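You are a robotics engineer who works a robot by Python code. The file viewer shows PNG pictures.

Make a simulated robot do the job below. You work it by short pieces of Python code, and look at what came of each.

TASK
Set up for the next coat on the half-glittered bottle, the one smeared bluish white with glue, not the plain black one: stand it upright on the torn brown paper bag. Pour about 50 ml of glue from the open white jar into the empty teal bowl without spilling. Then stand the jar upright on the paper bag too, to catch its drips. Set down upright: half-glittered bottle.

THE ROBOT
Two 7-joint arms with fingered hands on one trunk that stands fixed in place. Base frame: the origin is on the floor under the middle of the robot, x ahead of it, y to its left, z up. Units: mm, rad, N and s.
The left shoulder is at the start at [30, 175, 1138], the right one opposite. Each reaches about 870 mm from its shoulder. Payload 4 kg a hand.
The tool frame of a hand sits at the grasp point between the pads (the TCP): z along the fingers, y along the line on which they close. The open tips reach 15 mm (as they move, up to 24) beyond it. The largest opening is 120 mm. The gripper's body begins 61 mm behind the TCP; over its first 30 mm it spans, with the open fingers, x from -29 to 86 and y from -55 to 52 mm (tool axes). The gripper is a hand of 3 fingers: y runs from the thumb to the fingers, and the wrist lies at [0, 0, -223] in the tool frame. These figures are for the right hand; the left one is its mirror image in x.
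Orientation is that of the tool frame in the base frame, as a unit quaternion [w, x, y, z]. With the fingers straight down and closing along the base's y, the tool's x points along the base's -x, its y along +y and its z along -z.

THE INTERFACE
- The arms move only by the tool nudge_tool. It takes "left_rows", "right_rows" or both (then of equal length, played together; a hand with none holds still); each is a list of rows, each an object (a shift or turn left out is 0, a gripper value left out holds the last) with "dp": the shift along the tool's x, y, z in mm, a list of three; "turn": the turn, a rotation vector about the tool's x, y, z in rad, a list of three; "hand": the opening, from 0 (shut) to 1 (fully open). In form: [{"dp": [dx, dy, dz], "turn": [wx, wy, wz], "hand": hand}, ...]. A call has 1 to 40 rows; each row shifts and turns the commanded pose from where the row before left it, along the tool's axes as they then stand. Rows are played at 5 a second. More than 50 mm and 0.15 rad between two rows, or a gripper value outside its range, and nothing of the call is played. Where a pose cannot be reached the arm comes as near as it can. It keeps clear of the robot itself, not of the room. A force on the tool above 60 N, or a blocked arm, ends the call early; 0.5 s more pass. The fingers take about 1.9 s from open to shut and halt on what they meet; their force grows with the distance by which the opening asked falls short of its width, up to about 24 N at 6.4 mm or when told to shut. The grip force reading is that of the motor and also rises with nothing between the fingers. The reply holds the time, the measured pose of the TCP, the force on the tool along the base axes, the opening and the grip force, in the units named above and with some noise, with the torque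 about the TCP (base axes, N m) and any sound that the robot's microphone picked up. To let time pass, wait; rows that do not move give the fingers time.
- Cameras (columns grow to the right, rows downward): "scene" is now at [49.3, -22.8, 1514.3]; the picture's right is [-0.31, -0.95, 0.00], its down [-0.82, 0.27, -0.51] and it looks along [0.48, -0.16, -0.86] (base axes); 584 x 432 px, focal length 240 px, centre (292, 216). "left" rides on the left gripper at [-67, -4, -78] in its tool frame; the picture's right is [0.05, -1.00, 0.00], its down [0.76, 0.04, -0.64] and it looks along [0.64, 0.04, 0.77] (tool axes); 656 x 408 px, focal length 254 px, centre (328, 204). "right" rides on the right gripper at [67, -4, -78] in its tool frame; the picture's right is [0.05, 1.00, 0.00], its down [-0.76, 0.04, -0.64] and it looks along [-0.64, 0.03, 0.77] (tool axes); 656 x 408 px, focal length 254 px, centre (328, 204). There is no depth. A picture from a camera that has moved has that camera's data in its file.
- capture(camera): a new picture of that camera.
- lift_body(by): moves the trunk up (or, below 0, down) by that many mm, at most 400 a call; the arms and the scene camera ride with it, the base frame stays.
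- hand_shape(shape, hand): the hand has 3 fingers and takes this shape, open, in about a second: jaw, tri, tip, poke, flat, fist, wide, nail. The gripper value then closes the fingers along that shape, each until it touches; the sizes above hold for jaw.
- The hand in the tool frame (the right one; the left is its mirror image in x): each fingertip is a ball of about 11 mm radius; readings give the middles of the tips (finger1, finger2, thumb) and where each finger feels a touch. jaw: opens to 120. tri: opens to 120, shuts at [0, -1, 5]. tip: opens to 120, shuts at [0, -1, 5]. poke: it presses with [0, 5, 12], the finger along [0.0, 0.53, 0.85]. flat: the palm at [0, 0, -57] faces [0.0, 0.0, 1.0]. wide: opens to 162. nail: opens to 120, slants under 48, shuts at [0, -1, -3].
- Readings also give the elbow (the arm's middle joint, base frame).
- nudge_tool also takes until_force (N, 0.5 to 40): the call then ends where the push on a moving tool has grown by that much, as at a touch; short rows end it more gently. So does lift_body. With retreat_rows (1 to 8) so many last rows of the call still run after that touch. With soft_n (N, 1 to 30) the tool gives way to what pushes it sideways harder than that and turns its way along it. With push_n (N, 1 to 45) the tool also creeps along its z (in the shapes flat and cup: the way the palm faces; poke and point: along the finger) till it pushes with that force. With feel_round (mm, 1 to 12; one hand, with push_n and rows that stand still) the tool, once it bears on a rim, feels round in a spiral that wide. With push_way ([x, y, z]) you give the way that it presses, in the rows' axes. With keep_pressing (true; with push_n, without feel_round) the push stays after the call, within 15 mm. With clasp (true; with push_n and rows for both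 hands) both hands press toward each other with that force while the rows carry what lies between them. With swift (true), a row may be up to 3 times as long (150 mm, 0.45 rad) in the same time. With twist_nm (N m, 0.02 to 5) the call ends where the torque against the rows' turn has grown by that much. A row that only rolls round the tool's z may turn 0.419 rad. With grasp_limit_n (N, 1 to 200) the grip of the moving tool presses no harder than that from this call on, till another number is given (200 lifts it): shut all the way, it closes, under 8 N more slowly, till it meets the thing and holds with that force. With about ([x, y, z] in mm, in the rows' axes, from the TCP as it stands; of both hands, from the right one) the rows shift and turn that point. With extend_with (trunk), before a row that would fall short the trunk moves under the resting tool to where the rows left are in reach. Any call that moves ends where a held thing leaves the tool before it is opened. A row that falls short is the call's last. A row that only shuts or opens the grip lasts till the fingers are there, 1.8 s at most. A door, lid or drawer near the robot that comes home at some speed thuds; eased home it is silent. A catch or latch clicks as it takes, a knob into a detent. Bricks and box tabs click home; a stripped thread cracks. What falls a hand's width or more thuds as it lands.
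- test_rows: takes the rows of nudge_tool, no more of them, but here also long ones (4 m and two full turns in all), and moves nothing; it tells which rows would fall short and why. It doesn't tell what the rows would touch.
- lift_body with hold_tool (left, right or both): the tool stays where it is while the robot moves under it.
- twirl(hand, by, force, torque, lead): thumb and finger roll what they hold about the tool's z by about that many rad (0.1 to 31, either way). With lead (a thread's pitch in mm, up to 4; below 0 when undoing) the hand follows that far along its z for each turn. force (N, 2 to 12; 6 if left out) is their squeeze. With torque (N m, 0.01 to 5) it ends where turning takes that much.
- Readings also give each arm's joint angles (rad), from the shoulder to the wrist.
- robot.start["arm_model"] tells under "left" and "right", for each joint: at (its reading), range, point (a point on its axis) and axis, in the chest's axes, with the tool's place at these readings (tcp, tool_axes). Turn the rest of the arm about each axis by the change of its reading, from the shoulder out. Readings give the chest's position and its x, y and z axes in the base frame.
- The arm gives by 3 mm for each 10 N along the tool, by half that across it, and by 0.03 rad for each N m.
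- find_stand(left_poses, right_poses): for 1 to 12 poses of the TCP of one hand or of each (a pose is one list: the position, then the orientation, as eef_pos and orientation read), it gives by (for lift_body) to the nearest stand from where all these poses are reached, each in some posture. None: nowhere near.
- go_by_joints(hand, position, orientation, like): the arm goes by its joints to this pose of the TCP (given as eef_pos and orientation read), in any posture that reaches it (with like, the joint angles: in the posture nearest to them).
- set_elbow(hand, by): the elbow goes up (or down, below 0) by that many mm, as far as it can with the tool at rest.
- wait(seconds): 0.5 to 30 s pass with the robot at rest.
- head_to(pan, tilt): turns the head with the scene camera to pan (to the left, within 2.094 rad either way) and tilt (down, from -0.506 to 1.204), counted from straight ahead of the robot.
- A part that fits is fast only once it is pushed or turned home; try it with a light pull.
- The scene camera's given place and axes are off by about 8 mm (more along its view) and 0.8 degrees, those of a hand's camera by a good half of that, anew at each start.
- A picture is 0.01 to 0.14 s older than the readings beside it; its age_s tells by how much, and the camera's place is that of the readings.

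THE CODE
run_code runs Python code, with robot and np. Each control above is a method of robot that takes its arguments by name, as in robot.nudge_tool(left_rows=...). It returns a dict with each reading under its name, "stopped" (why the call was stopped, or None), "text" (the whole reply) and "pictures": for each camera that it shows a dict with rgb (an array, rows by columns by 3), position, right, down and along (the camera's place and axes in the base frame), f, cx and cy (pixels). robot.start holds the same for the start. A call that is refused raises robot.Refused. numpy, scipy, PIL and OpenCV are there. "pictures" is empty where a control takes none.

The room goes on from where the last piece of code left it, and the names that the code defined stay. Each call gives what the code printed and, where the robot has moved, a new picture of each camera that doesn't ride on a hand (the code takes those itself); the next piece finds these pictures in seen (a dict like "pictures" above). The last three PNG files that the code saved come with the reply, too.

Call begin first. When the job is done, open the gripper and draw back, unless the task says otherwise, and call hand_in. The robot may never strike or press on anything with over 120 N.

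Request:
begin()

```text
The code runs in /workdir/runs/start0.
time: 0.0
left_eef_pos: [427.7, 129.8, 1117.3]
left_orientation: [-0.001, 0.001, 1.0, 0.0]
left_contact_force: [-0.4, 0.5, 0.0]
left_wrist_torque: [0.02, 0.01, 0.08]
left_opening: 119.9
left_gripper_force: 0.1
left_shape: jaw
left_fingertips: [[-14.8, 70.9, 5.1], [14.1, 70.9, 5.0], [-0.7, -72.2, 3.0]]
left_joint angles: [-0.356, 0.304, -0.101, 1.829, -0.342, 1.126, 1.995]
left_elbow: [157.1, 240.1, 1442.7]
right_eef_pos: [299.8, -452.0, 1049.1]
right_orientation: [0.001, 0.0, 1.0, 0.001]
right_contact_force: [0.1, -0.2, 0.1]
right_wrist_torque: [0.01, -0.01, 0.03]
right_opening: 119.9
right_gripper_force: 0.1
right_shape: jaw
right_fingertips: [[14.8, 70.7, 5.8], [-15.2, 70.3, 5.2], [0.3, -72.0, 3.3]]
right_joint angles: [0.586, 0.059, -0.087, 1.99, -0.344, 0.899, -2.054]
right_elbow: [74.0, -323.8, 1437.1]
trunk travel left (down, up): [-200.0, 340.0]
chest position: [-0.0, 0.1, 1139.5]
chest axes: [[1.0, -0.0002, -0.0003], [0.0002, 1.0, 0.0], [0.0003, 0.0, 1.0]]
head pan, tilt: [-0.319, 1.038]
at 0 s; pictures: scene
```

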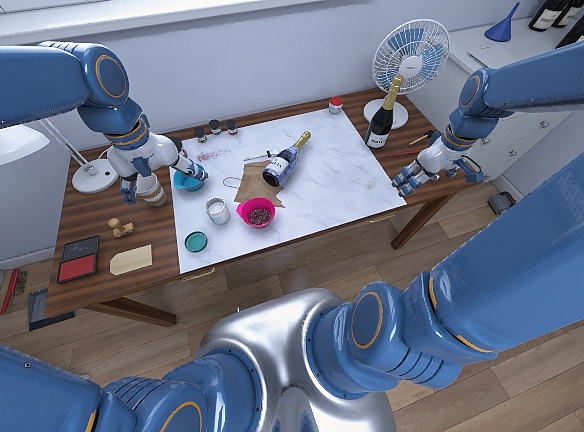

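```python
import numpy as np, json
from PIL import Image
print(robot.start.keys())
print(json.dumps(robot.start['arm_model'], default=str)[:3000])
def save(p,name,s=2,box=None):
    im=Image.fromarray(np.asarray(p['rgb']).astype('uint8'))
    if box: im=im.crop(box)
    im=im.resize((int(im.width*s),int(im.height*s)),Image.LANCZOS); im.save(name)
r=robot.capture(camera='scene'); S0=r['pictures']['scene']; print(r['text'])
save(S0,'s.png',5,(150,90,400,290))
r=robot.capture(camera='left'); L0=r['pictures']['left']; save(L0,'l.png'); print({k:v for k,v in L0.items() if k!='rgb'})
r=robot.capture(camera='right'); R0=r['pictures']['right']; save(R0,'r.png'); print({k:v for k,v in R0.items() if k!='rgb'})
print({k:v for k,v in S0.items() if k!='rgb'})
```

```text
dict_keys(['stopped', 'text', 'time', 'left_eef_pos', 'left_orientation', 'left_contact_force', 'left_wrist_torque', 'left_opening', 'left_gripper_force', 'left_shape', 'left_fingertips', 'left_joint angles', 'left_elbow', 'right_eef_pos', 'right_orientation', 'right_contact_force', 'right_wrist_torque', 'right_opening', 'right_gripper_force', 'right_shape', 'right_fingertips', 'right_joint angles', 'right_elbow', 'trunk travel left (down, up)', 'chest position', 'chest axes', 'head pan, tilt', 'pictures', 'arm_model'])
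{"left": {"at": [-0.35535, 0.30439, -0.10053, 1.82893, -0.34243, 1.12556, 1.99526], "range": [[-2.25147, 2.25147], [-1.46608, 2.05949], [-2.56563, 2.56563], [0.03491, 2.56563], [-2.86234, 2.86234], [-2.00713, 2.00713], [-3.00197, 3.00197]], "point": [[29.7, 120.2, -150.1], [29.7, 175.0, 0.2], [57.7, 197.9, 93.3], [156.4, 239.6, 303.2], [255.5, 208.1, 291.5], [427.4, 130.4, 201.7], [427.4, 130.4, 131.7]], "axis": [[-0.0003, 0.3429, 0.9394], [0.3479, 0.8807, -0.3214], [-0.2808, -0.2292, -0.932], [0.2565, 0.9178, -0.303], [-0.8226, 0.3719, 0.4303], [0.412, 0.9112, 0.0002], [-0.0004, 0.0, 1.0]], "slides": [false, false, false, false, false, false, false], "tcp": [427.5, 130.4, -20.9], "tool_axes": [[-1.0, 0.0003, -0.0004], [0.0003, 1.0, 0.0], [0.0004, 0.0, -1.0]]}, "right": {"at": [0.58678, 0.05917, -0.08709, 1.98968, -0.34313, 0.89884, -2.05513], "range": [[-2.25147, 2.25147], [-1.46608, 2.05949], [-2.56563, 2.56563], [0.03491, 2.56563], [-2.86234, 2.86234], [-2.00713, 2.00713], [-3.00197, 3.00197]], "point": [[29.7, -120.1, -150.1], [29.7, -175.0, 0.2], [34.6, -212.2, 92.7], [74.1, -319.5, 298.9], [155.2, -375.8, 264.2], [299.9, -452.0, 134.2], [299.9, -452.0, 64.2]], "axis": [[0.0003, 0.3429, -0.9394], [0.5535, 0.7823, 0.2857], [0.049, -0.3731, 0.9265], [0.6237, 0.736, 0.2633], [0.6928, -0.3644, -0.6224], [0.4656, 0.885, 0.0], [0.0002, -0.0001, -1.0]], "slides": [false, false, false, false, false, false, false], "tcp": [300.0, -452.0, -88.4], "tool_axes": [[-1.0, -0.0001, -0.0002], [-0.0001, 1.0, -0.0001], [0.0002, -0.0001, -1.0]]}}
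taken
{'position': array([ 495.5,  127.9, 1195.6]), 'right': array([-5.730e-02, -9.984e-01, -7.000e-04]), 'down': array([-0.7641,  0.0434,  0.6437]), 'along': array([-0.6426,  0.0374, -0.7653]), 'f': 254.4, 'cx': 328.0, 'cy': 204.0, 'age_s': 0.094}
{'position': array([ 233.8, -456.1, 1129. ]), 'right': array([-0.0541,  0.9985,  0.0021]), 'down': array([0.7649, 0.0402, 0.6429]), 'along': array([ 0.642 ,  0.0363, -0.7659]), 'f': 254.4, 'cx': 328.0, 'cy': 204.0, 'age_s': 0.093}
{'position': array([  49.3,  -22.8, 1514.3]), 'right': array([-3.148e-01, -9.491e-01,  1.000e-04]), 'down': array([-0.8175,  0.2711, -0.508 ]), 'along': array([ 0.4822, -0.16  , -0.8613]), 'f': 239.6, 'cx': 292.0, 'cy': 216.0, 'age_s': 0.116}
at 0 s; pictures: s.png, l.png, r.png
```

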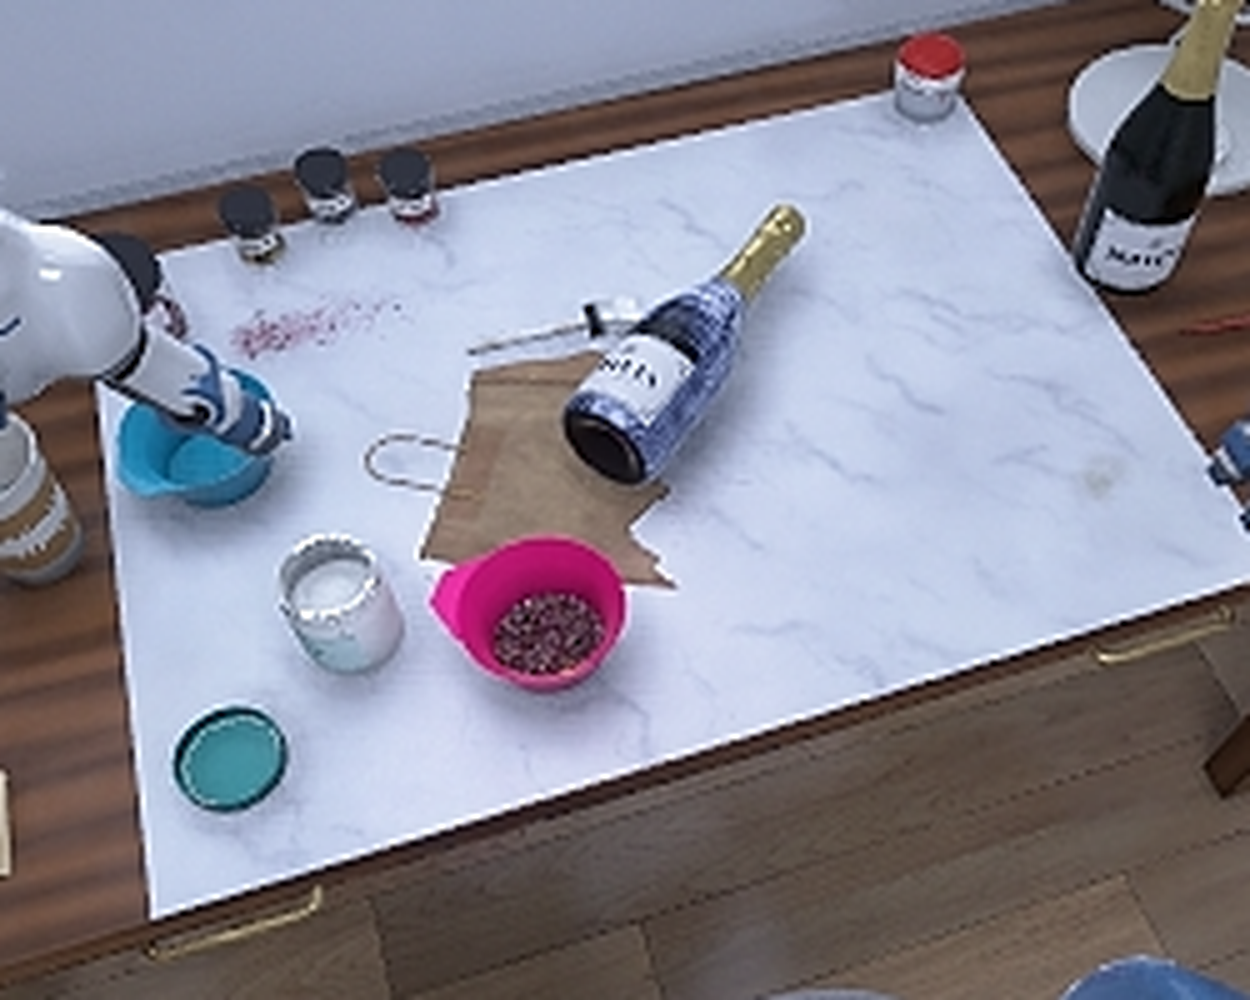

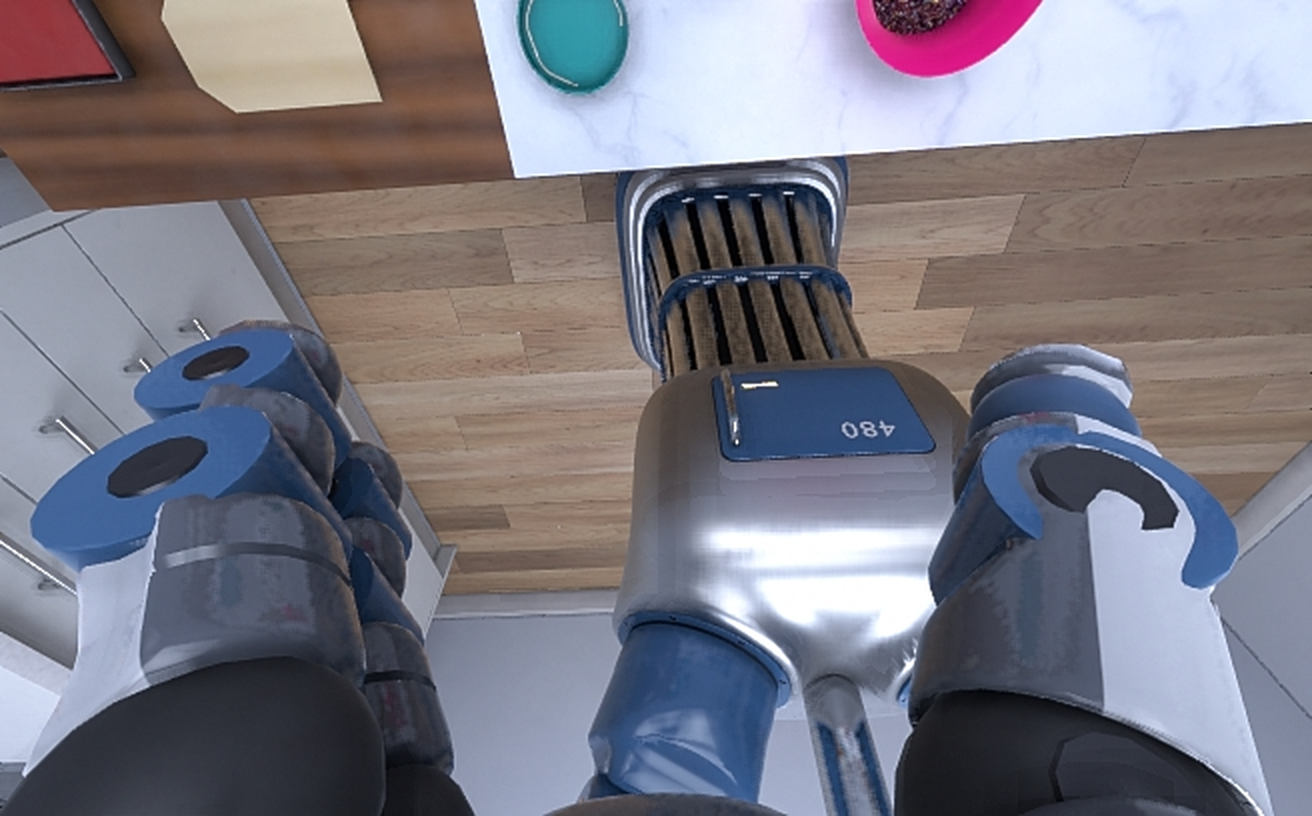

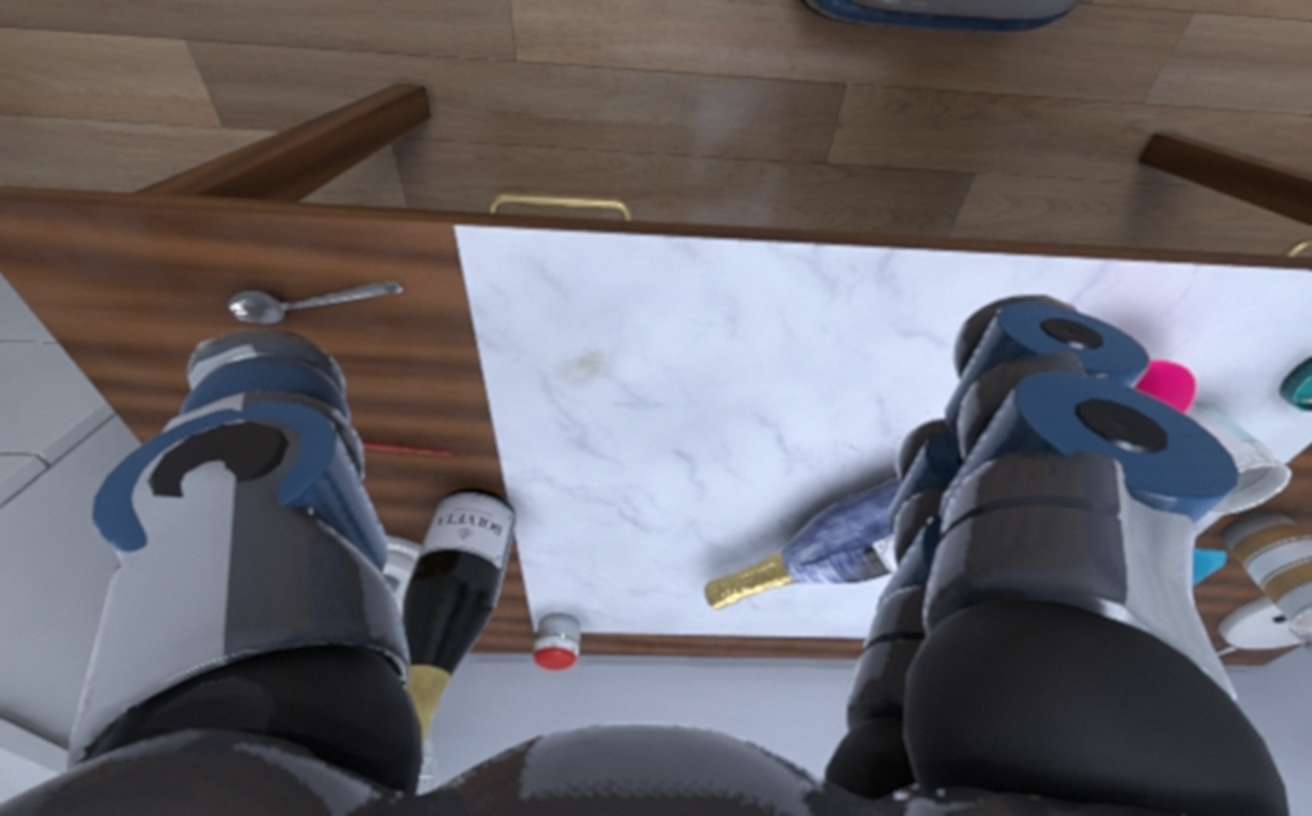

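```python
from scipy.spatial.transform import Rotation as Rot
np.set_printoptions(precision=2,suppress=True,linewidth=150)
def ray(p,u,v):
    d=np.array(p['along'])+np.array(p['right'])*(u-p['cx'])/p['f']+np.array(p['down'])*(v-p['cy'])/p['f']
    return np.array(p['position'],float),d/np.linalg.norm(d)
def onz(p,u,v,z):
    o,d=ray(p,u,v); return o+d*(z-o[2])/d[2]
def tri(*obs):
    A=np.zeros((3,3));b=np.zeros(3);rs=[]
    for p,u,v in obs:
        o,d=ray(p,u,v);M=np.eye(3)-np.outer(d,d);A+=M;b+=M@o;rs.append((o,M))
    x=np.linalg.solve(A,b); return x,[round(float(np.linalg.norm(M@(x-o))),1) for o,M in rs]
def proj(p,X):
    X=np.asarray(X,float)-np.array(p['position']); z=X@np.array(p['along'])
    return np.stack([p['cx']+p['f']*(X@np.array(p['right']))/z,p['cy']+p['f']*(X@np.array(p['down']))/z],-1)
def sc(x,y): return (150+x/5,90+y/5)
print('near left',tri((S0,*sc(152,918)),(L0,514/2,177/2)))
print('lid',tri((S0,*sc(232,757)),(L0,574/2,32/2)))
print('stain',tri((S0,*sc(1098,478)),(R0,585/2,365/2)))
print('redlid',tri((S0,*sc(930,57)),(R0,555/2,657/2)))
print('bottle tip',tri((S0,*sc(792,212)),(R0,710/2,596/2)))
save(S0,'s.png',2.5)
```

```text
near left (array([380.87, 246.72, 760.2 ]), [3.1, 3.1])
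lid (array([472.66, 181.69, 770.08]), [3.3, 3.3])
stain (array([ 514.17, -507.2 ,  741.95]), [3.7, 3.7])
redlid (array([ 998.6 , -562.53,  793.52]), [1.0, 1.0])
bottle tip (array([ 831.06, -356.63,  791.09]), [5.2, 5.2])
at 0 s; pictures: s.png
```

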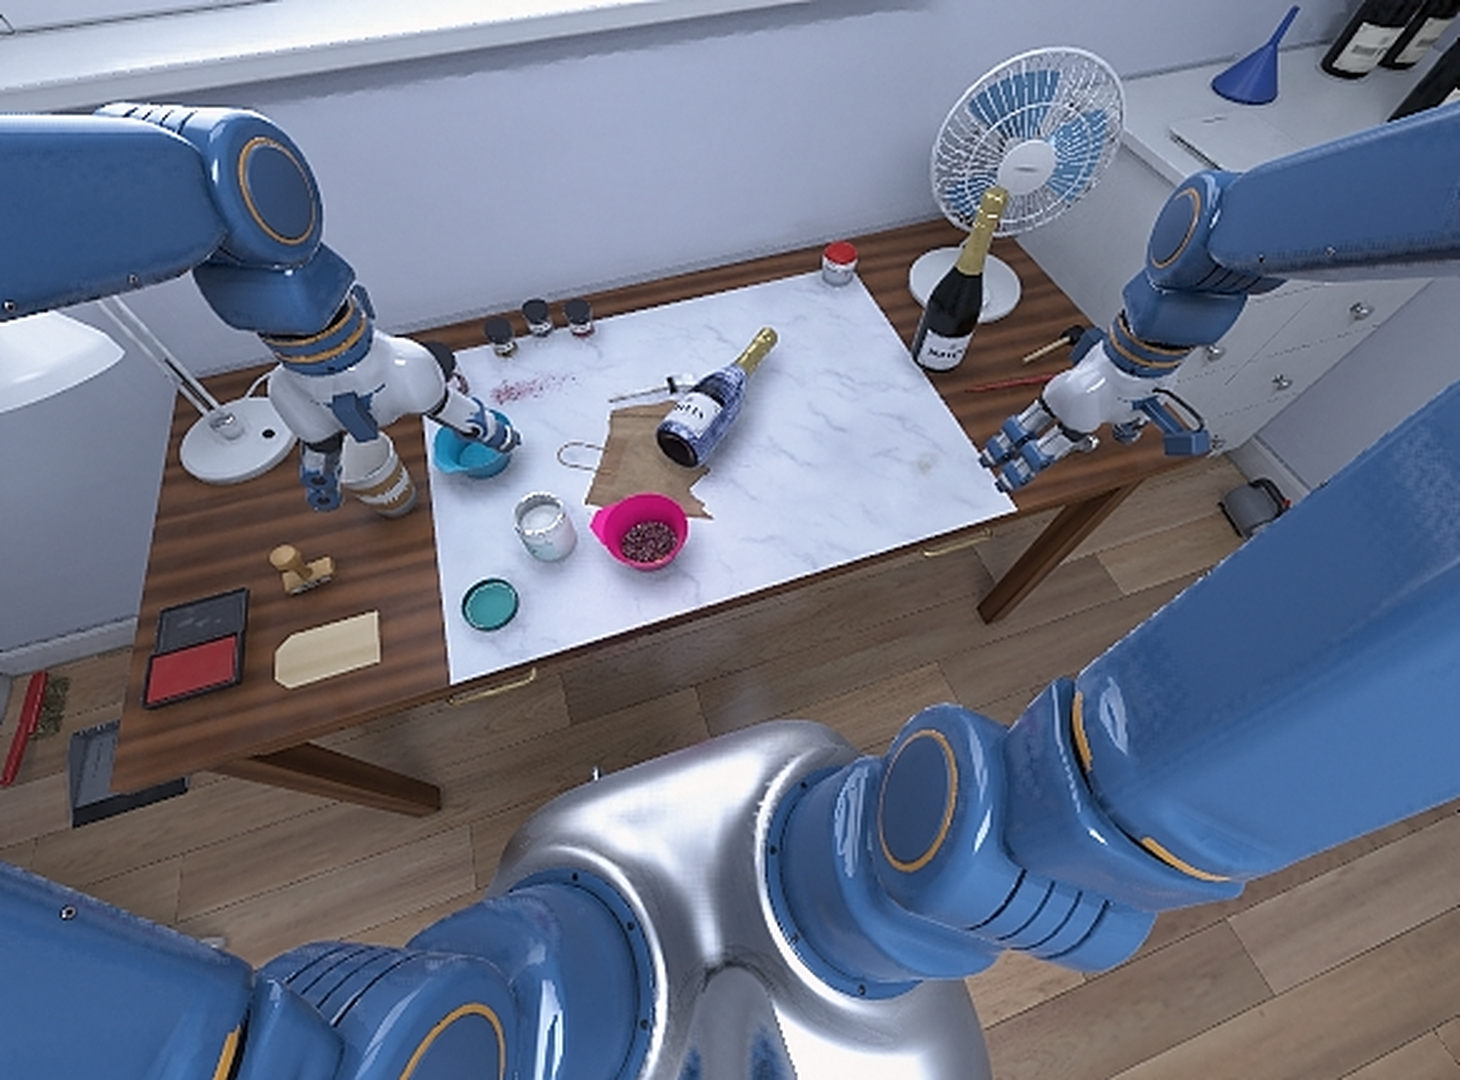

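```python
ZT=755
for n,(x,y,z) in dict(bag1=(470,372,0),bag2=(420,555,0),bag3=(677,588,0),bag4=(630,525,0),bag5=(668,490,0),bag6=(600,352,0),
  base=(605,448,42),tip=(792,212,42),shoulder=(735,293,42),jarbase=(352,625,0),jartop=(330,577,90),pinkrim=(540,612,55),tealrim=(197,430,55),tealb=(212,455,0),lid=(232,757,5),cup=(35,540,0),brush1=(470,352,5),brush2=(635,310,10),blackb=(1130,255,0)).items():
    print(n,onz(S0,*sc(x,y),ZT+z))
def s25(x,y): return x/2.5,y/2.5
print('lamp base',onz(S0,*s25(237,440),ZT+15)); print('fan',onz(S0,*s25(965,285),ZT+15))
```

```text
bag1 [777.7  -51.32 755.  ]
bag2 [607.28  25.51 755.  ]
bag3 [ 516.97 -151.85  755.  ]
bag4 [ 583.71 -134.71  755.  ]
bag5 [ 606.77 -172.78  755.  ]
bag6 [ 765.07 -161.46  755.  ]
base [ 629.25 -130.74  797.  ]
tip [ 831.45 -357.89  797.  ]
shoulder [ 753.82 -278.48  797.  ]
jarbase [561.58  85.45 755.  ]
jartop [542.56  80.17 845.  ]
pinkrim [494.11 -47.05 810.  ]
tealrim [732.69 159.65 810.  ]
tealb [755.88 165.24 755.  ]
lid [478.82 181.13 760.  ]
cup [714.33 304.09 755.  ]
brush1 [795.01 -56.05 760.  ]
brush2 [ 793.08 -201.44  765.  ]
blackb [ 728.03 -647.32  755.  ]
lamp base [890.59 529.15 770.  ]
fan [ 864.82 -770.29  770.  ]
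at 0 s; pictures: none, as the robot has not moved
```

```python
ST={'r':robot.start}
def upd(r):
    if 'left_eef_pos' in r: ST['r']=r
    return r
def q2R(q): return Rot.from_quat([q[1],q[2],q[3],q[0]]).as_matrix()
def R2q(R):
    q=Rot.from_matrix(R).as_quat(); return [float(q[3]),float(q[0]),float(q[1]),float(q[2])]
def pose(h):
    r=ST['r']; return np.array(r[h+'_eef_pos'],float),q2R(r[h+'_orientation'])
def mkR(z,x):
    z=np.array(z,float);z/=np.linalg.norm(z);x=np.array(x,float);x-=z*(x@z);x/=np.linalg.norm(x)
    return np.stack([x,np.cross(z,x),z],1)
def rv(v): return Rot.from_rotvec(np.array(v,float)).as_matrix()
def interp(p0,R0_,p1,R1,step=30,astep=0.1,n=None,ease=False):
    w=Rot.from_matrix(R0_.T@R1).as_rotvec()
    if n is None: n=max(1,int(np.ceil(max(np.linalg.norm(p1-p0)/step,np.linalg.norm(w)/astep)*(1.5 if ease else 1))))
    ts=np.arange(1,n+1)/n
    if ease: ts=3*ts**2-2*ts**3
    return [(p0+(p1-p0)*t,R0_@rv(w*t)) for t in ts]
def torows(p,R,poses,hand=None):
    rows=[]
    for p1,R1 in poses:
        row={'dp':[float(a) for a in R.T@(p1-p)],'turn':[float(a) for a in Rot.from_matrix(R.T@R1).as_rotvec()]}
        if hand is not None: row['hand']=hand
        rows.append(row); p,R=p1,R1
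    return rows
def brief(r,h):
    print(f"t={r['time']} stop={r['stopped']} pos={r[h+'_eef_pos']} q={r[h+'_orientation']} F={r[h+'_contact_force']} T={r[h+'_wrist_torque']} open={r[h+'_opening']} gf={r[h+'_gripper_force']} j={r[h+'_joint angles']} el={r[h+'_elbow']} chest={r['chest position'][2]}")
def play(h,rows,quiet=False,**kw):
    for i in range(0,len(rows),40):
        r=upd(robot.nudge_tool(**{h+'_rows':rows[i:i+40]},**kw))
        if r['stopped']: print('STOPPED',r['stopped']); break
    if not quiet: brief(r,h)
    return r
def path(h,way,step=30,astep=0.1,ease=False,hand=None):
    p,R=pose(h); poses=[];pp,RR=p,R
    for p1,R1 in way:
        p1=np.array(p1,float); R1=RR if R1 is None else R1
        poses+=interp(pp,RR,p1,R1,step,astep,ease=ease); pp,RR=p1,R1
    return torows(p,R,poses,hand)
def goto(h,p1,R1=None,step=30,astep=0.1,ease=False,hand=None,**kw):
    return play(h,path(h,[(p1,R1)],step,astep,ease,hand),**kw)
def test(h,way):
    rows=path(h,way,100,0.3)
    r=robot.test_rows(**{h+'_rows':rows}); print(len(rows),r['text'])
def cap(c,name=None,s=2,box=None):
    r=upd(robot.capture(camera=c)); p=r['pictures'][c]
    if name: save(p,name,s,box)
    return p
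AM=robot.start['arm_model']
def fk(h,q,chest=None):
    m=AM[h]; chest=np.array(ST['r']['chest position'] if chest is None else chest,float)
    R=np.eye(3);t=np.zeros(3);pts=[]
    for i in range(7):
        a=np.array(m['axis'][i]);a=a/np.linalg.norm(a);c=np.array(m['point'][i])
        pts.append(R@c+t+chest)
        Ri=rv(a*(q[i]-m['at'][i])); t=R@(c-Ri@c)+t; R=R@Ri
    return R@np.array(m['tcp'])+t+chest,R@np.array(m['tool_axes']).T,np.array(pts)
print(fk('right',ST['r']['right_joint angles']))
r=upd(robot.head_to(pan=0.6,tilt=0.7)); S1=cap('scene','s1.png')
r=upd(robot.head_to(pan=-0.15,tilt=0.85)); S2=cap('scene','s2.png')
```

```text
(array([ 300.07, -451.72, 1051.16]), array([[-1., -0., -0.],
       [-0.,  1., -0.],
       [ 0., -0., -1.]]), array([[  29.7 , -120.  ,  989.4 ],
       [  29.7 , -174.9 , 1139.7 ],
       [  34.59, -212.09, 1232.21],
       [  74.08, -319.34, 1438.43],
       [ 155.24, -375.57, 1403.74],
       [ 300.03, -451.63, 1273.76],
       [ 300.01, -451.66, 1203.76]]))
at 3 s; pictures: scene, s1.png, s2.png
```

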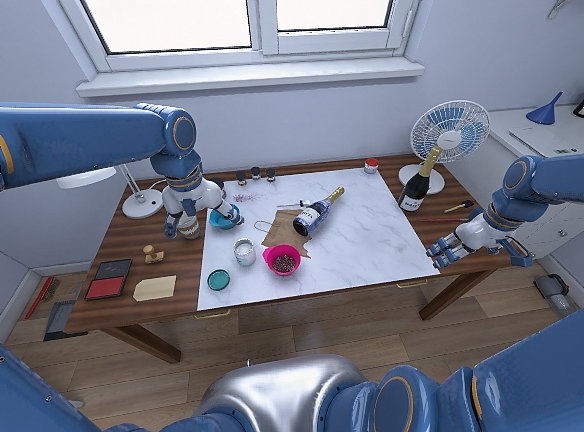

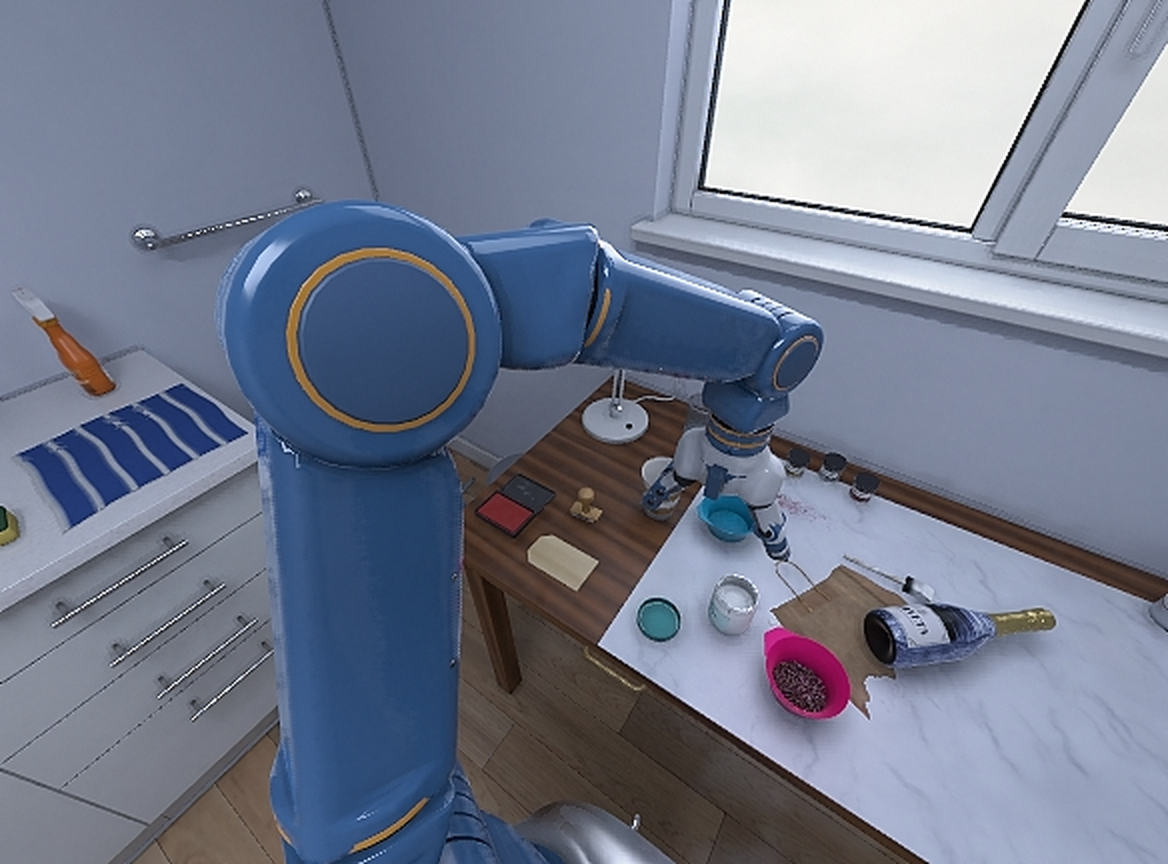

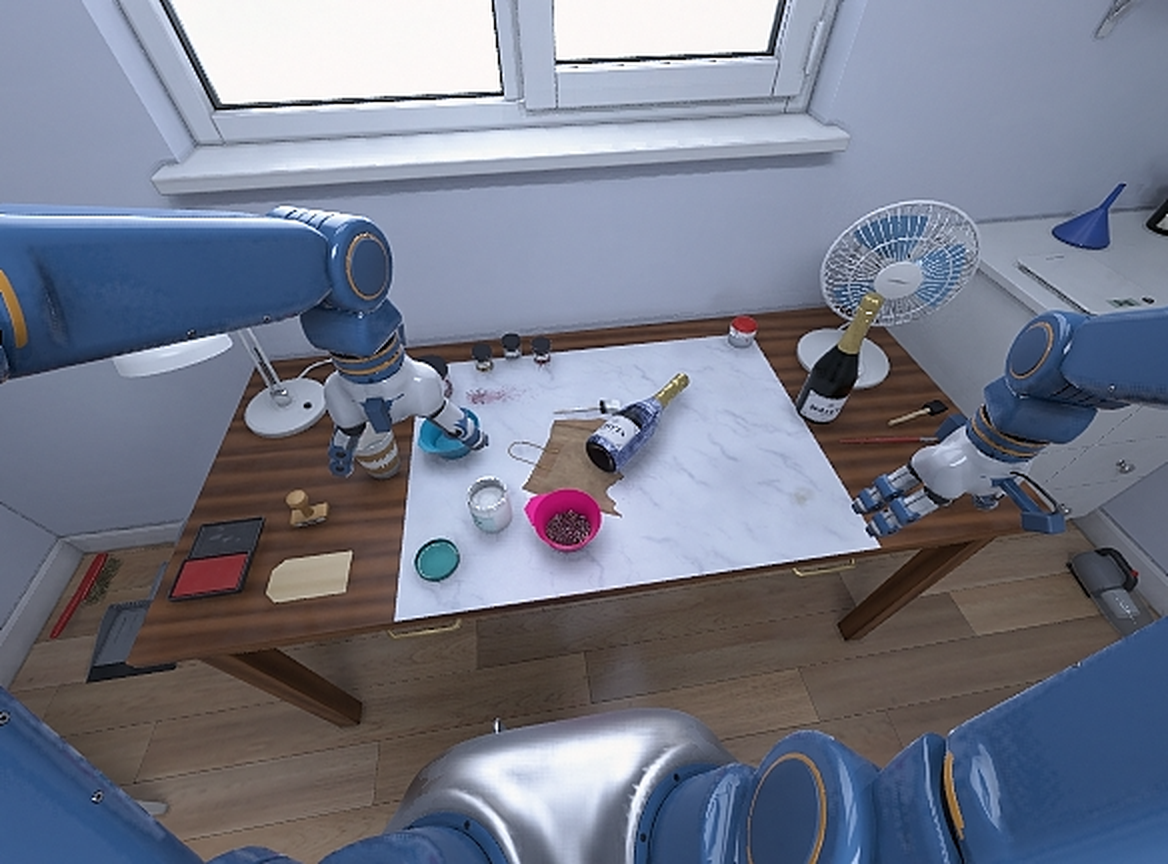

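```python
a=np.radians(35)
Rl=mkR([np.sin(a),0,-np.cos(a)],[-1,0,0])
test('left',[([600,110,1030],Rl)])
goto('left',[600,110,1030],Rl)
L1=cap('left','l1.png')
```

```text
3 every row is in reach
left fingertips at the last pose, as now bent (base frame): [[615.0, 182.0, 1035.0], [591.0, 182.0, 1017.0], [602.0, 39.0, 1028.0]]
t=5.0 stop=None pos=[601.0, 113.1, 1028.1] q=[0.3, -0.002, 0.954, 0.001] F=[0.8, -0.2, 0.6] T=[0.0, -0.01, 0.01] open=119.9 gf=0.0 j=[-0.508, 0.649, -0.424, 1.805, -0.77, 0.244, 2.403] el=[234.2, 167.0, 1402.1] chest=1139.5
at 5 s; pictures: scene, l1.png
```

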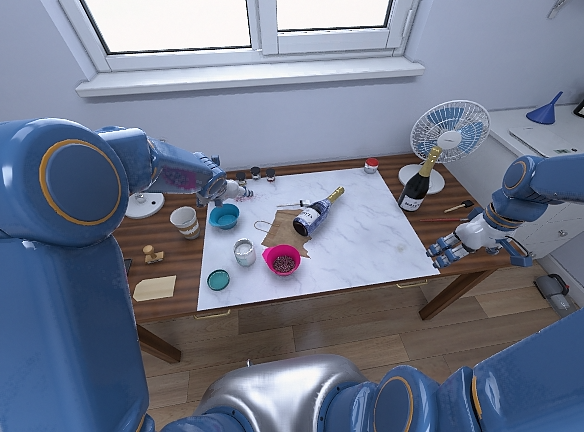

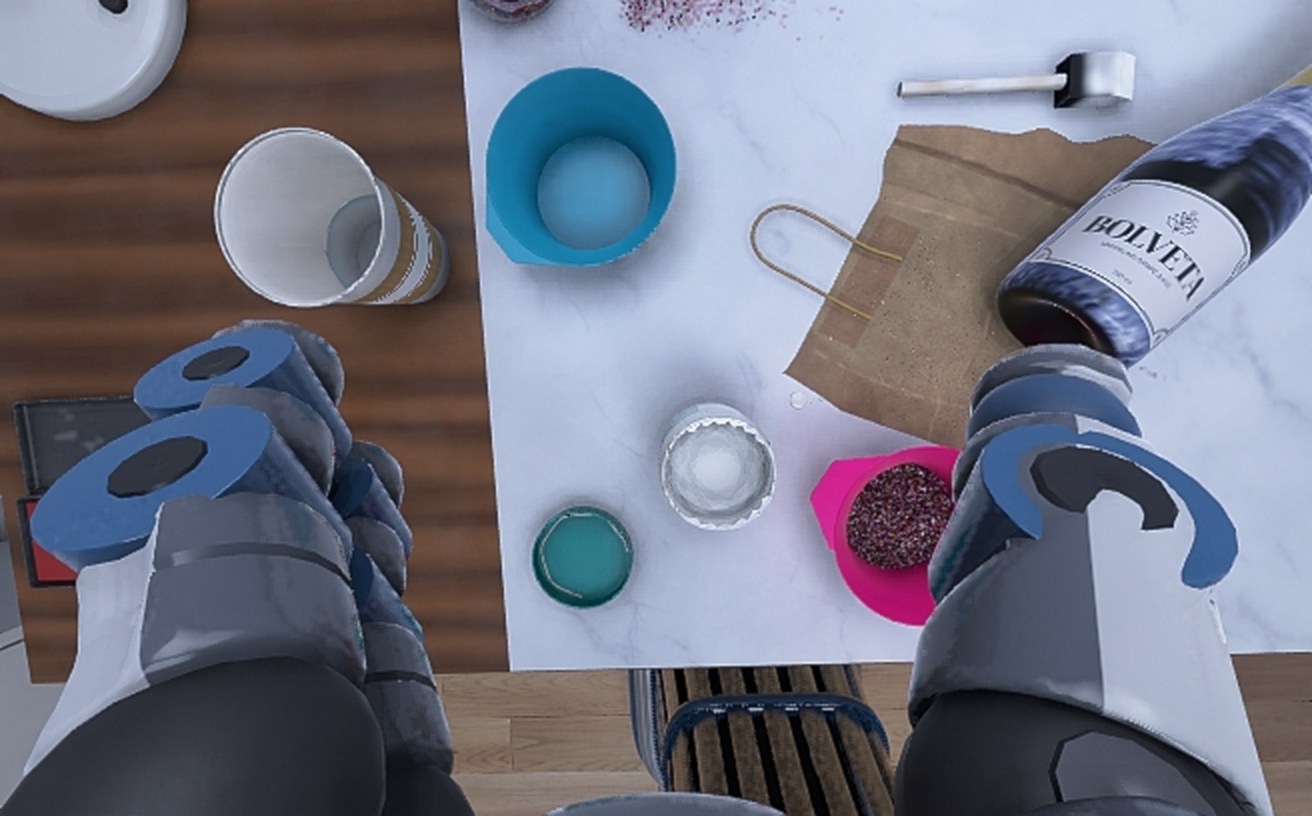

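```python
S3=seen['scene']
goto('left',[620,-10,1030],Rl,ease=True); robot.wait(seconds=0.5)
L2=cap('left','l2.png')
goto('left',[640,-150,1030],Rl,ease=True); robot.wait(seconds=0.5)
L3=cap('left','l3.png')
```

```text
t=6.8 stop=None pos=[619.5, -14.3, 1031.8] q=[0.302, 0.002, 0.953, -0.001] F=[-0.6, -0.1, 0.8] T=[0.0, 0.0, 0.0] open=119.9 gf=0.0 j=[-0.67, 0.843, -0.379, 1.573, -0.703, 0.405, 2.534] el=[251.8, 93.0, 1377.0] chest=1139.3
t=9.1 stop=None pos=[642.7, -148.7, 1030.4] q=[0.3, -0.001, 0.954, 0.002] F=[-0.4, 0.1, -1.0] T=[0.02, 0.03, -0.02] open=119.9 gf=0.1 j=[-0.726, 1.138, -0.255, 1.08, -0.616, 0.702, 2.545] el=[269.8, 19.9, 1310.7] chest=1139.0
at 10 s; pictures: scene, l2.png, l3.png
```

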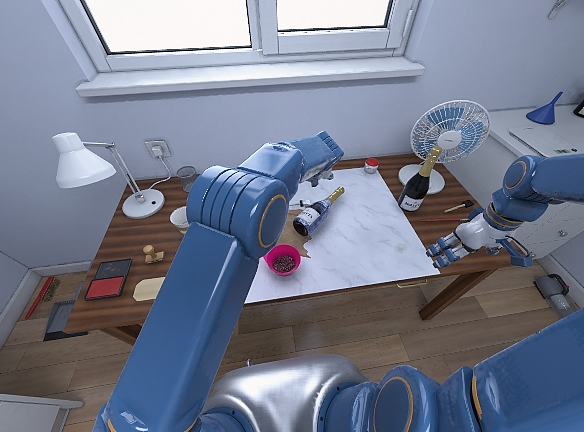

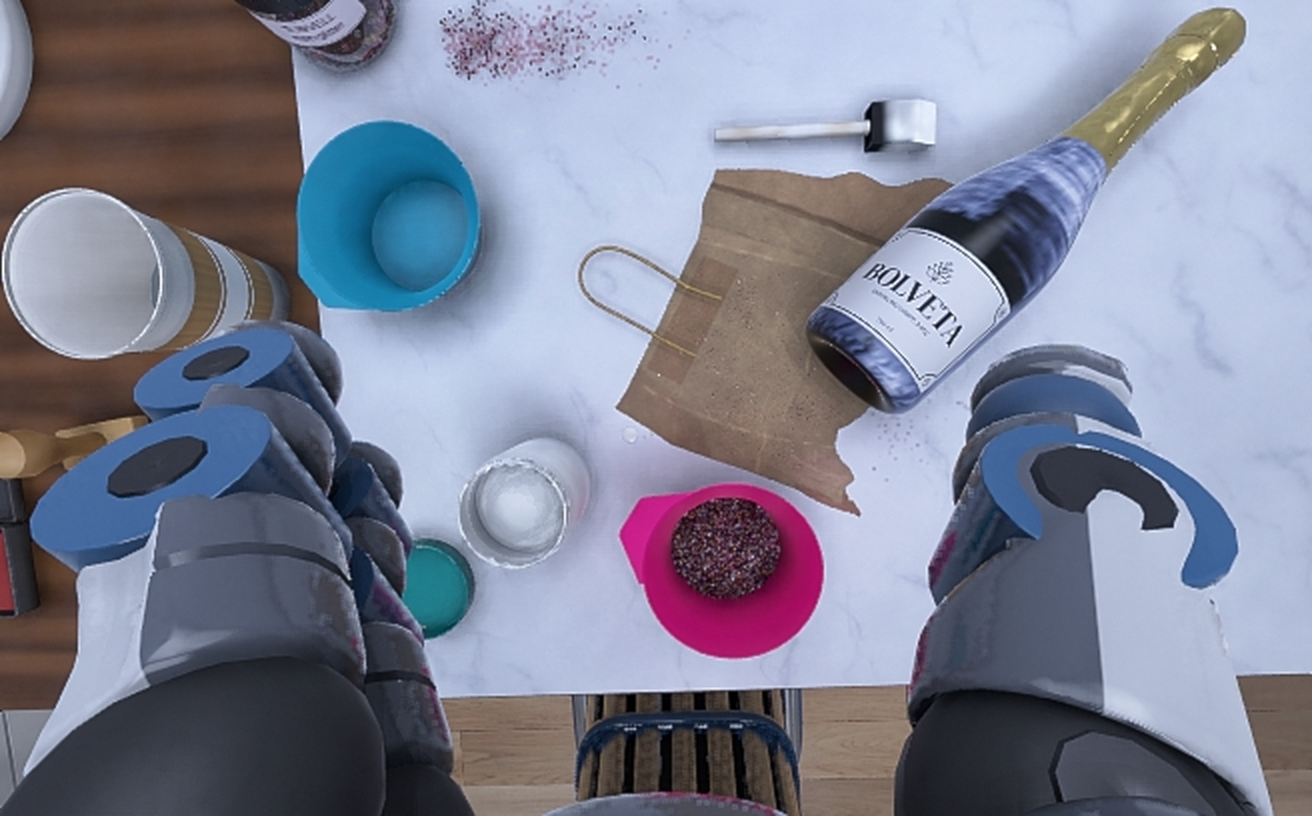

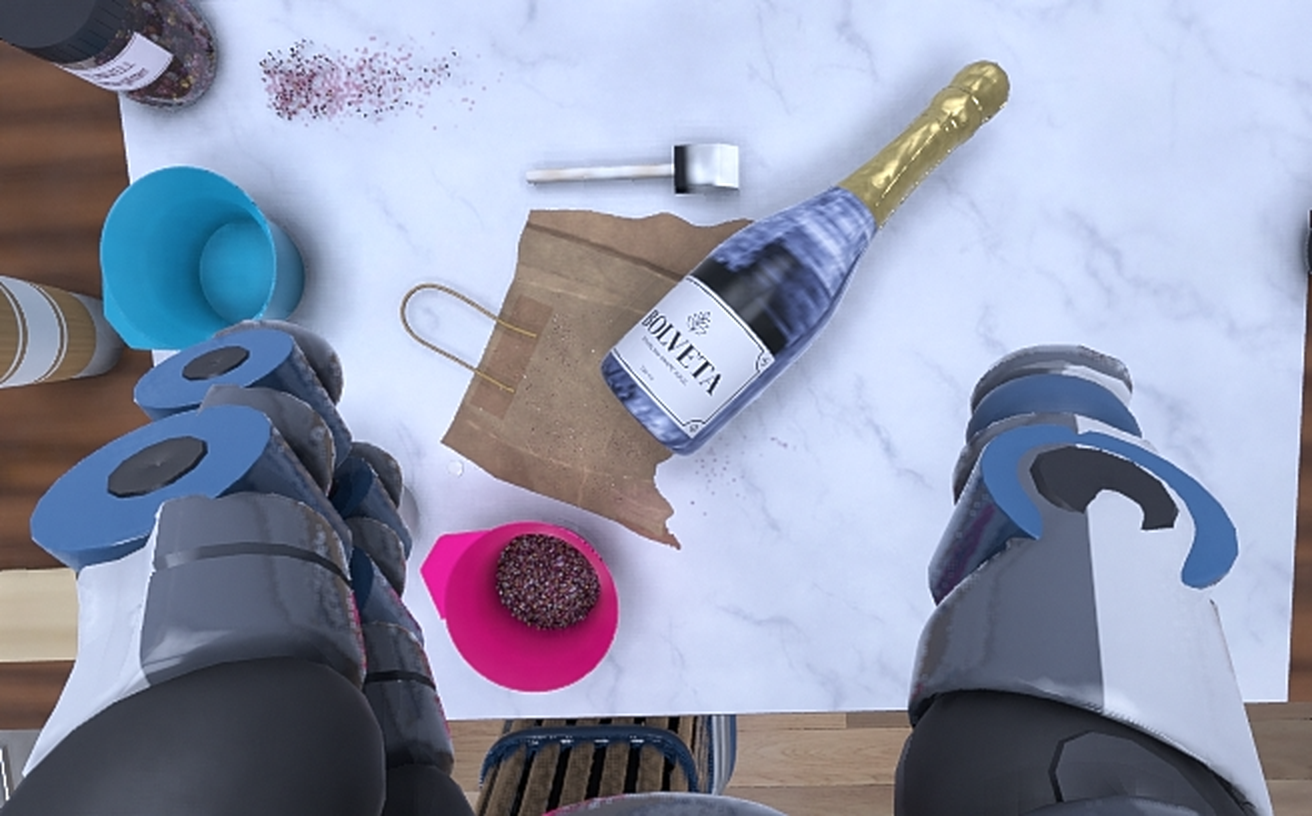

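```python
def T2(*o): return tri(*[(p,u/2,v/2) for p,u,v in o])
print('bagA',T2((L1,784,373),(L2,616,408),(L3,442,441)))
print('bagB',T2((L1,899,126),(L2,716,170),(L3,530,211)))
print('bagC',T2((L2,860,516),(L3,680,549)))
print('drop',T2((L1,797,400),(L2,630,435),(L3,456,468)))
print('brush end',T2((L1,898,89),(L2,715,135),(L3,528,177)))
print('corner',T2((L0,514,177),(L1,511,670)))
print('tip',T2((L2,1237,16),(L3,999,68)))
print('foil edge',T2((L2,1085,150),(L3,860,203)))
print('label logo',T2((L1,1183,221),(L2,941,272),(L3,699,322)))
from scipy.optimize import least_squares
def fitcircle(obs,x0,fixz=None):
    def res(x):
        out=[]
        z=x[2] if fixz is None else fixz
        for p,pts in obs:
            for u,v in pts:
                X=onz(p,u,v,z); out.append(np.hypot(X[0]-x[0],X[1]-x[1])-x[3])
        return out
    s=least_squares(res,x0); return s.x,np.abs(s.fun).max()
h2=lambda l:[(u/2,v/2) for u,v in l]
print('teal rim',fitcircle([(L1,h2([(583,67),(677,165),(487,160),(580,267),(650,96),(515,95),(650,235)])),(L2,h2([(385,121),(480,215),(298,215),(385,311),(325,148),(452,150),(452,283)])),(L3,h2([(185,166),(100,255),(277,255),(127,192),(248,195)]))],[730,160,810,55]))
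print('teal floor',fitcircle([(L1,h2([(594,137),(538,193),(650,193),(594,249)])),(L2,h2([(428,181),(372,237),(428,292)])),(L3,h2([(200,270),(215,232),(220,310)]))],[730,160,760,35]))
print('jar rim',fitcircle([(L1,h2([(718,417),(661,473),(776,473),(718,530)])),(L2,h2([(514,457),(458,512),(569,512),(514,568)]))],[545,80,840,35]))
print('pink rim',fitcircle([(L2,h2([(735,484),(824,571),(735,658),(643,571)])),(L3,h2([(532,522),(619,606),(532,691),(443,606)]))],[500,-50,810,55]))
print('cup rim',fitcircle([(L1,h2([(298,127),(214,215),(385,215),(302,307)])),(L2,h2([(75,188),(2,270),(165,272),(90,358)]))],[700,300,880,45]))
save(L1,'a.png',6,(300,180,420,290)); save(L2,'b.png',6,(200,200,320,310))
```

```text
bagA (array([598.32,  26.97, 753.87]), [0.6, 1.1, 0.6])
bagB (array([764.27, -53.81, 759.96]), [1.0, 1.2, 1.3])
bagC (array([ 508.41, -151.69,  754.96]), [0.6, 0.6])
drop (array([577.49,  17.67, 754.04]), [0.5, 0.9, 0.6])
brush end (array([788.64, -53.76, 758.89]), [1.3, 0.9, 1.5])
corner (array([381.81, 243.99, 767.93]), [3.7, 3.7])
tip (array([ 815.4 , -353.41,  808.28]), [0.3, 0.3])
foil edge (array([ 745.21, -272.62,  803.52]), [2.0, 2.0])
label logo (array([ 672.74, -167.56,  842.71]), [0.9, 1.2, 1.0])
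teal rim (array([731.58, 160.66, 804.66,  59.15]), np.float64(2.5462060453709014))
teal floor (array([732.37, 160.61, 753.9 ,  40.  ]), np.float64(2.2653868817000884))
jar rim (array([543.4 ,  84.07, 835.86,  33.97]), np.float64(0.979412726965073))
pink rim (array([490.39, -49.66, 807.24,  59.4 ]), np.float64(0.46244638543147687))
cup rim (array([692.63, 300.3 , 863.91,  45.56]), np.float64(0.48454701992842786))
at 10 s; pictures: a.png, b.png
```

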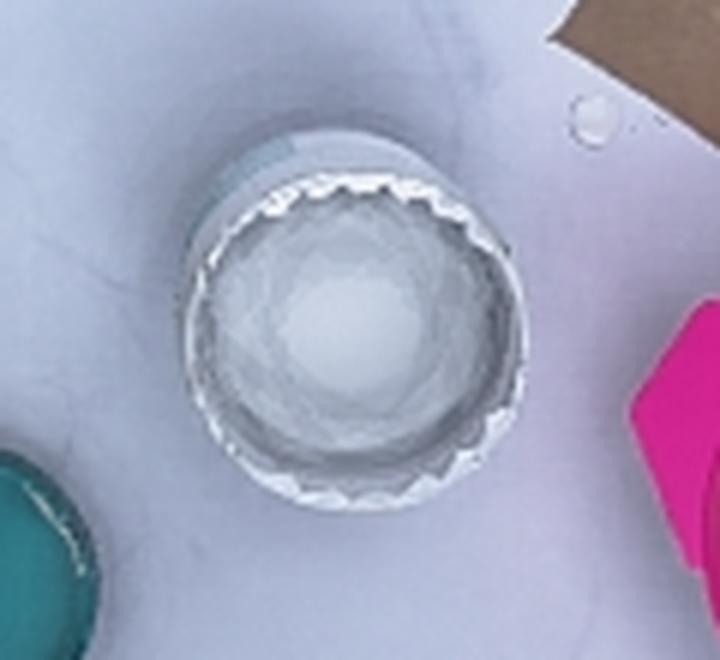

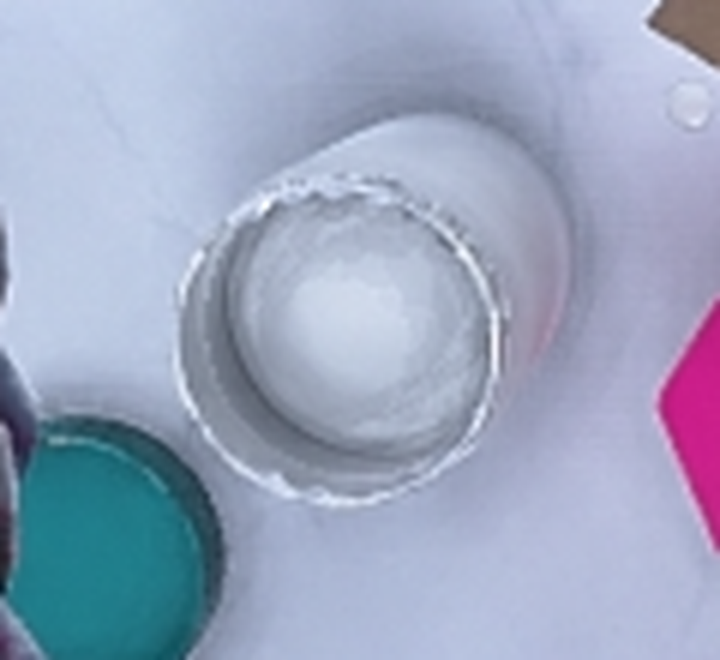

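```python
import cv2
def ortho(p,z,xr,yr,s=3,grid=50):
    # image: up=+x, left=+y
    xs=np.arange(xr[1],xr[0],-1/s); ys=np.arange(yr[1],yr[0],-1/s)
    Y,X=np.meshgrid(ys,xs); P=np.stack([X,Y,np.full_like(X,z)],-1)
    uv=proj(p,P).astype('float32')-0.5
    im=cv2.remap(np.asarray(p['rgb']).astype('uint8'),uv[...,0],uv[...,1],cv2.INTER_CUBIC)
    if grid:
        ov=im.copy()
        for x in range(int(np.ceil(xr[0]/grid))*grid,int(xr[1]),grid):
            v=int((xr[1]-x)*s); cv2.line(ov,(0,v),(im.shape[1],v),(255,255,0),1); cv2.putText(im,str(x),(2,v-2),0,0.45,(255,0,0),1);cv2.putText(ov,str(x),(2,v-2),0,0.45,(255,0,0),1)
        for y in range(int(np.ceil(yr[0]/grid))*grid,int(yr[1]),grid):
            u=int((yr[1]-y)*s); cv2.line(ov,(u,0),(u,im.shape[0]),(255,255,0),1); cv2.putText(im,str(y),(u+2,12),0,0.45,(255,0,0),1);cv2.putText(ov,str(y),(u+2,12),0,0.45,(255,0,0),1)
        im=cv2.addWeighted(im,0.55,ov,0.45,0)
    return im
Image.fromarray(ortho(L3,799,(550,870),(-400,-50))).save('a.png')
Image.fromarray(ortho(L2,755,(420,850),(-300,260),2.4)).save('b.png')
```

```text
at 10 s; pictures: a.png, b.png
```

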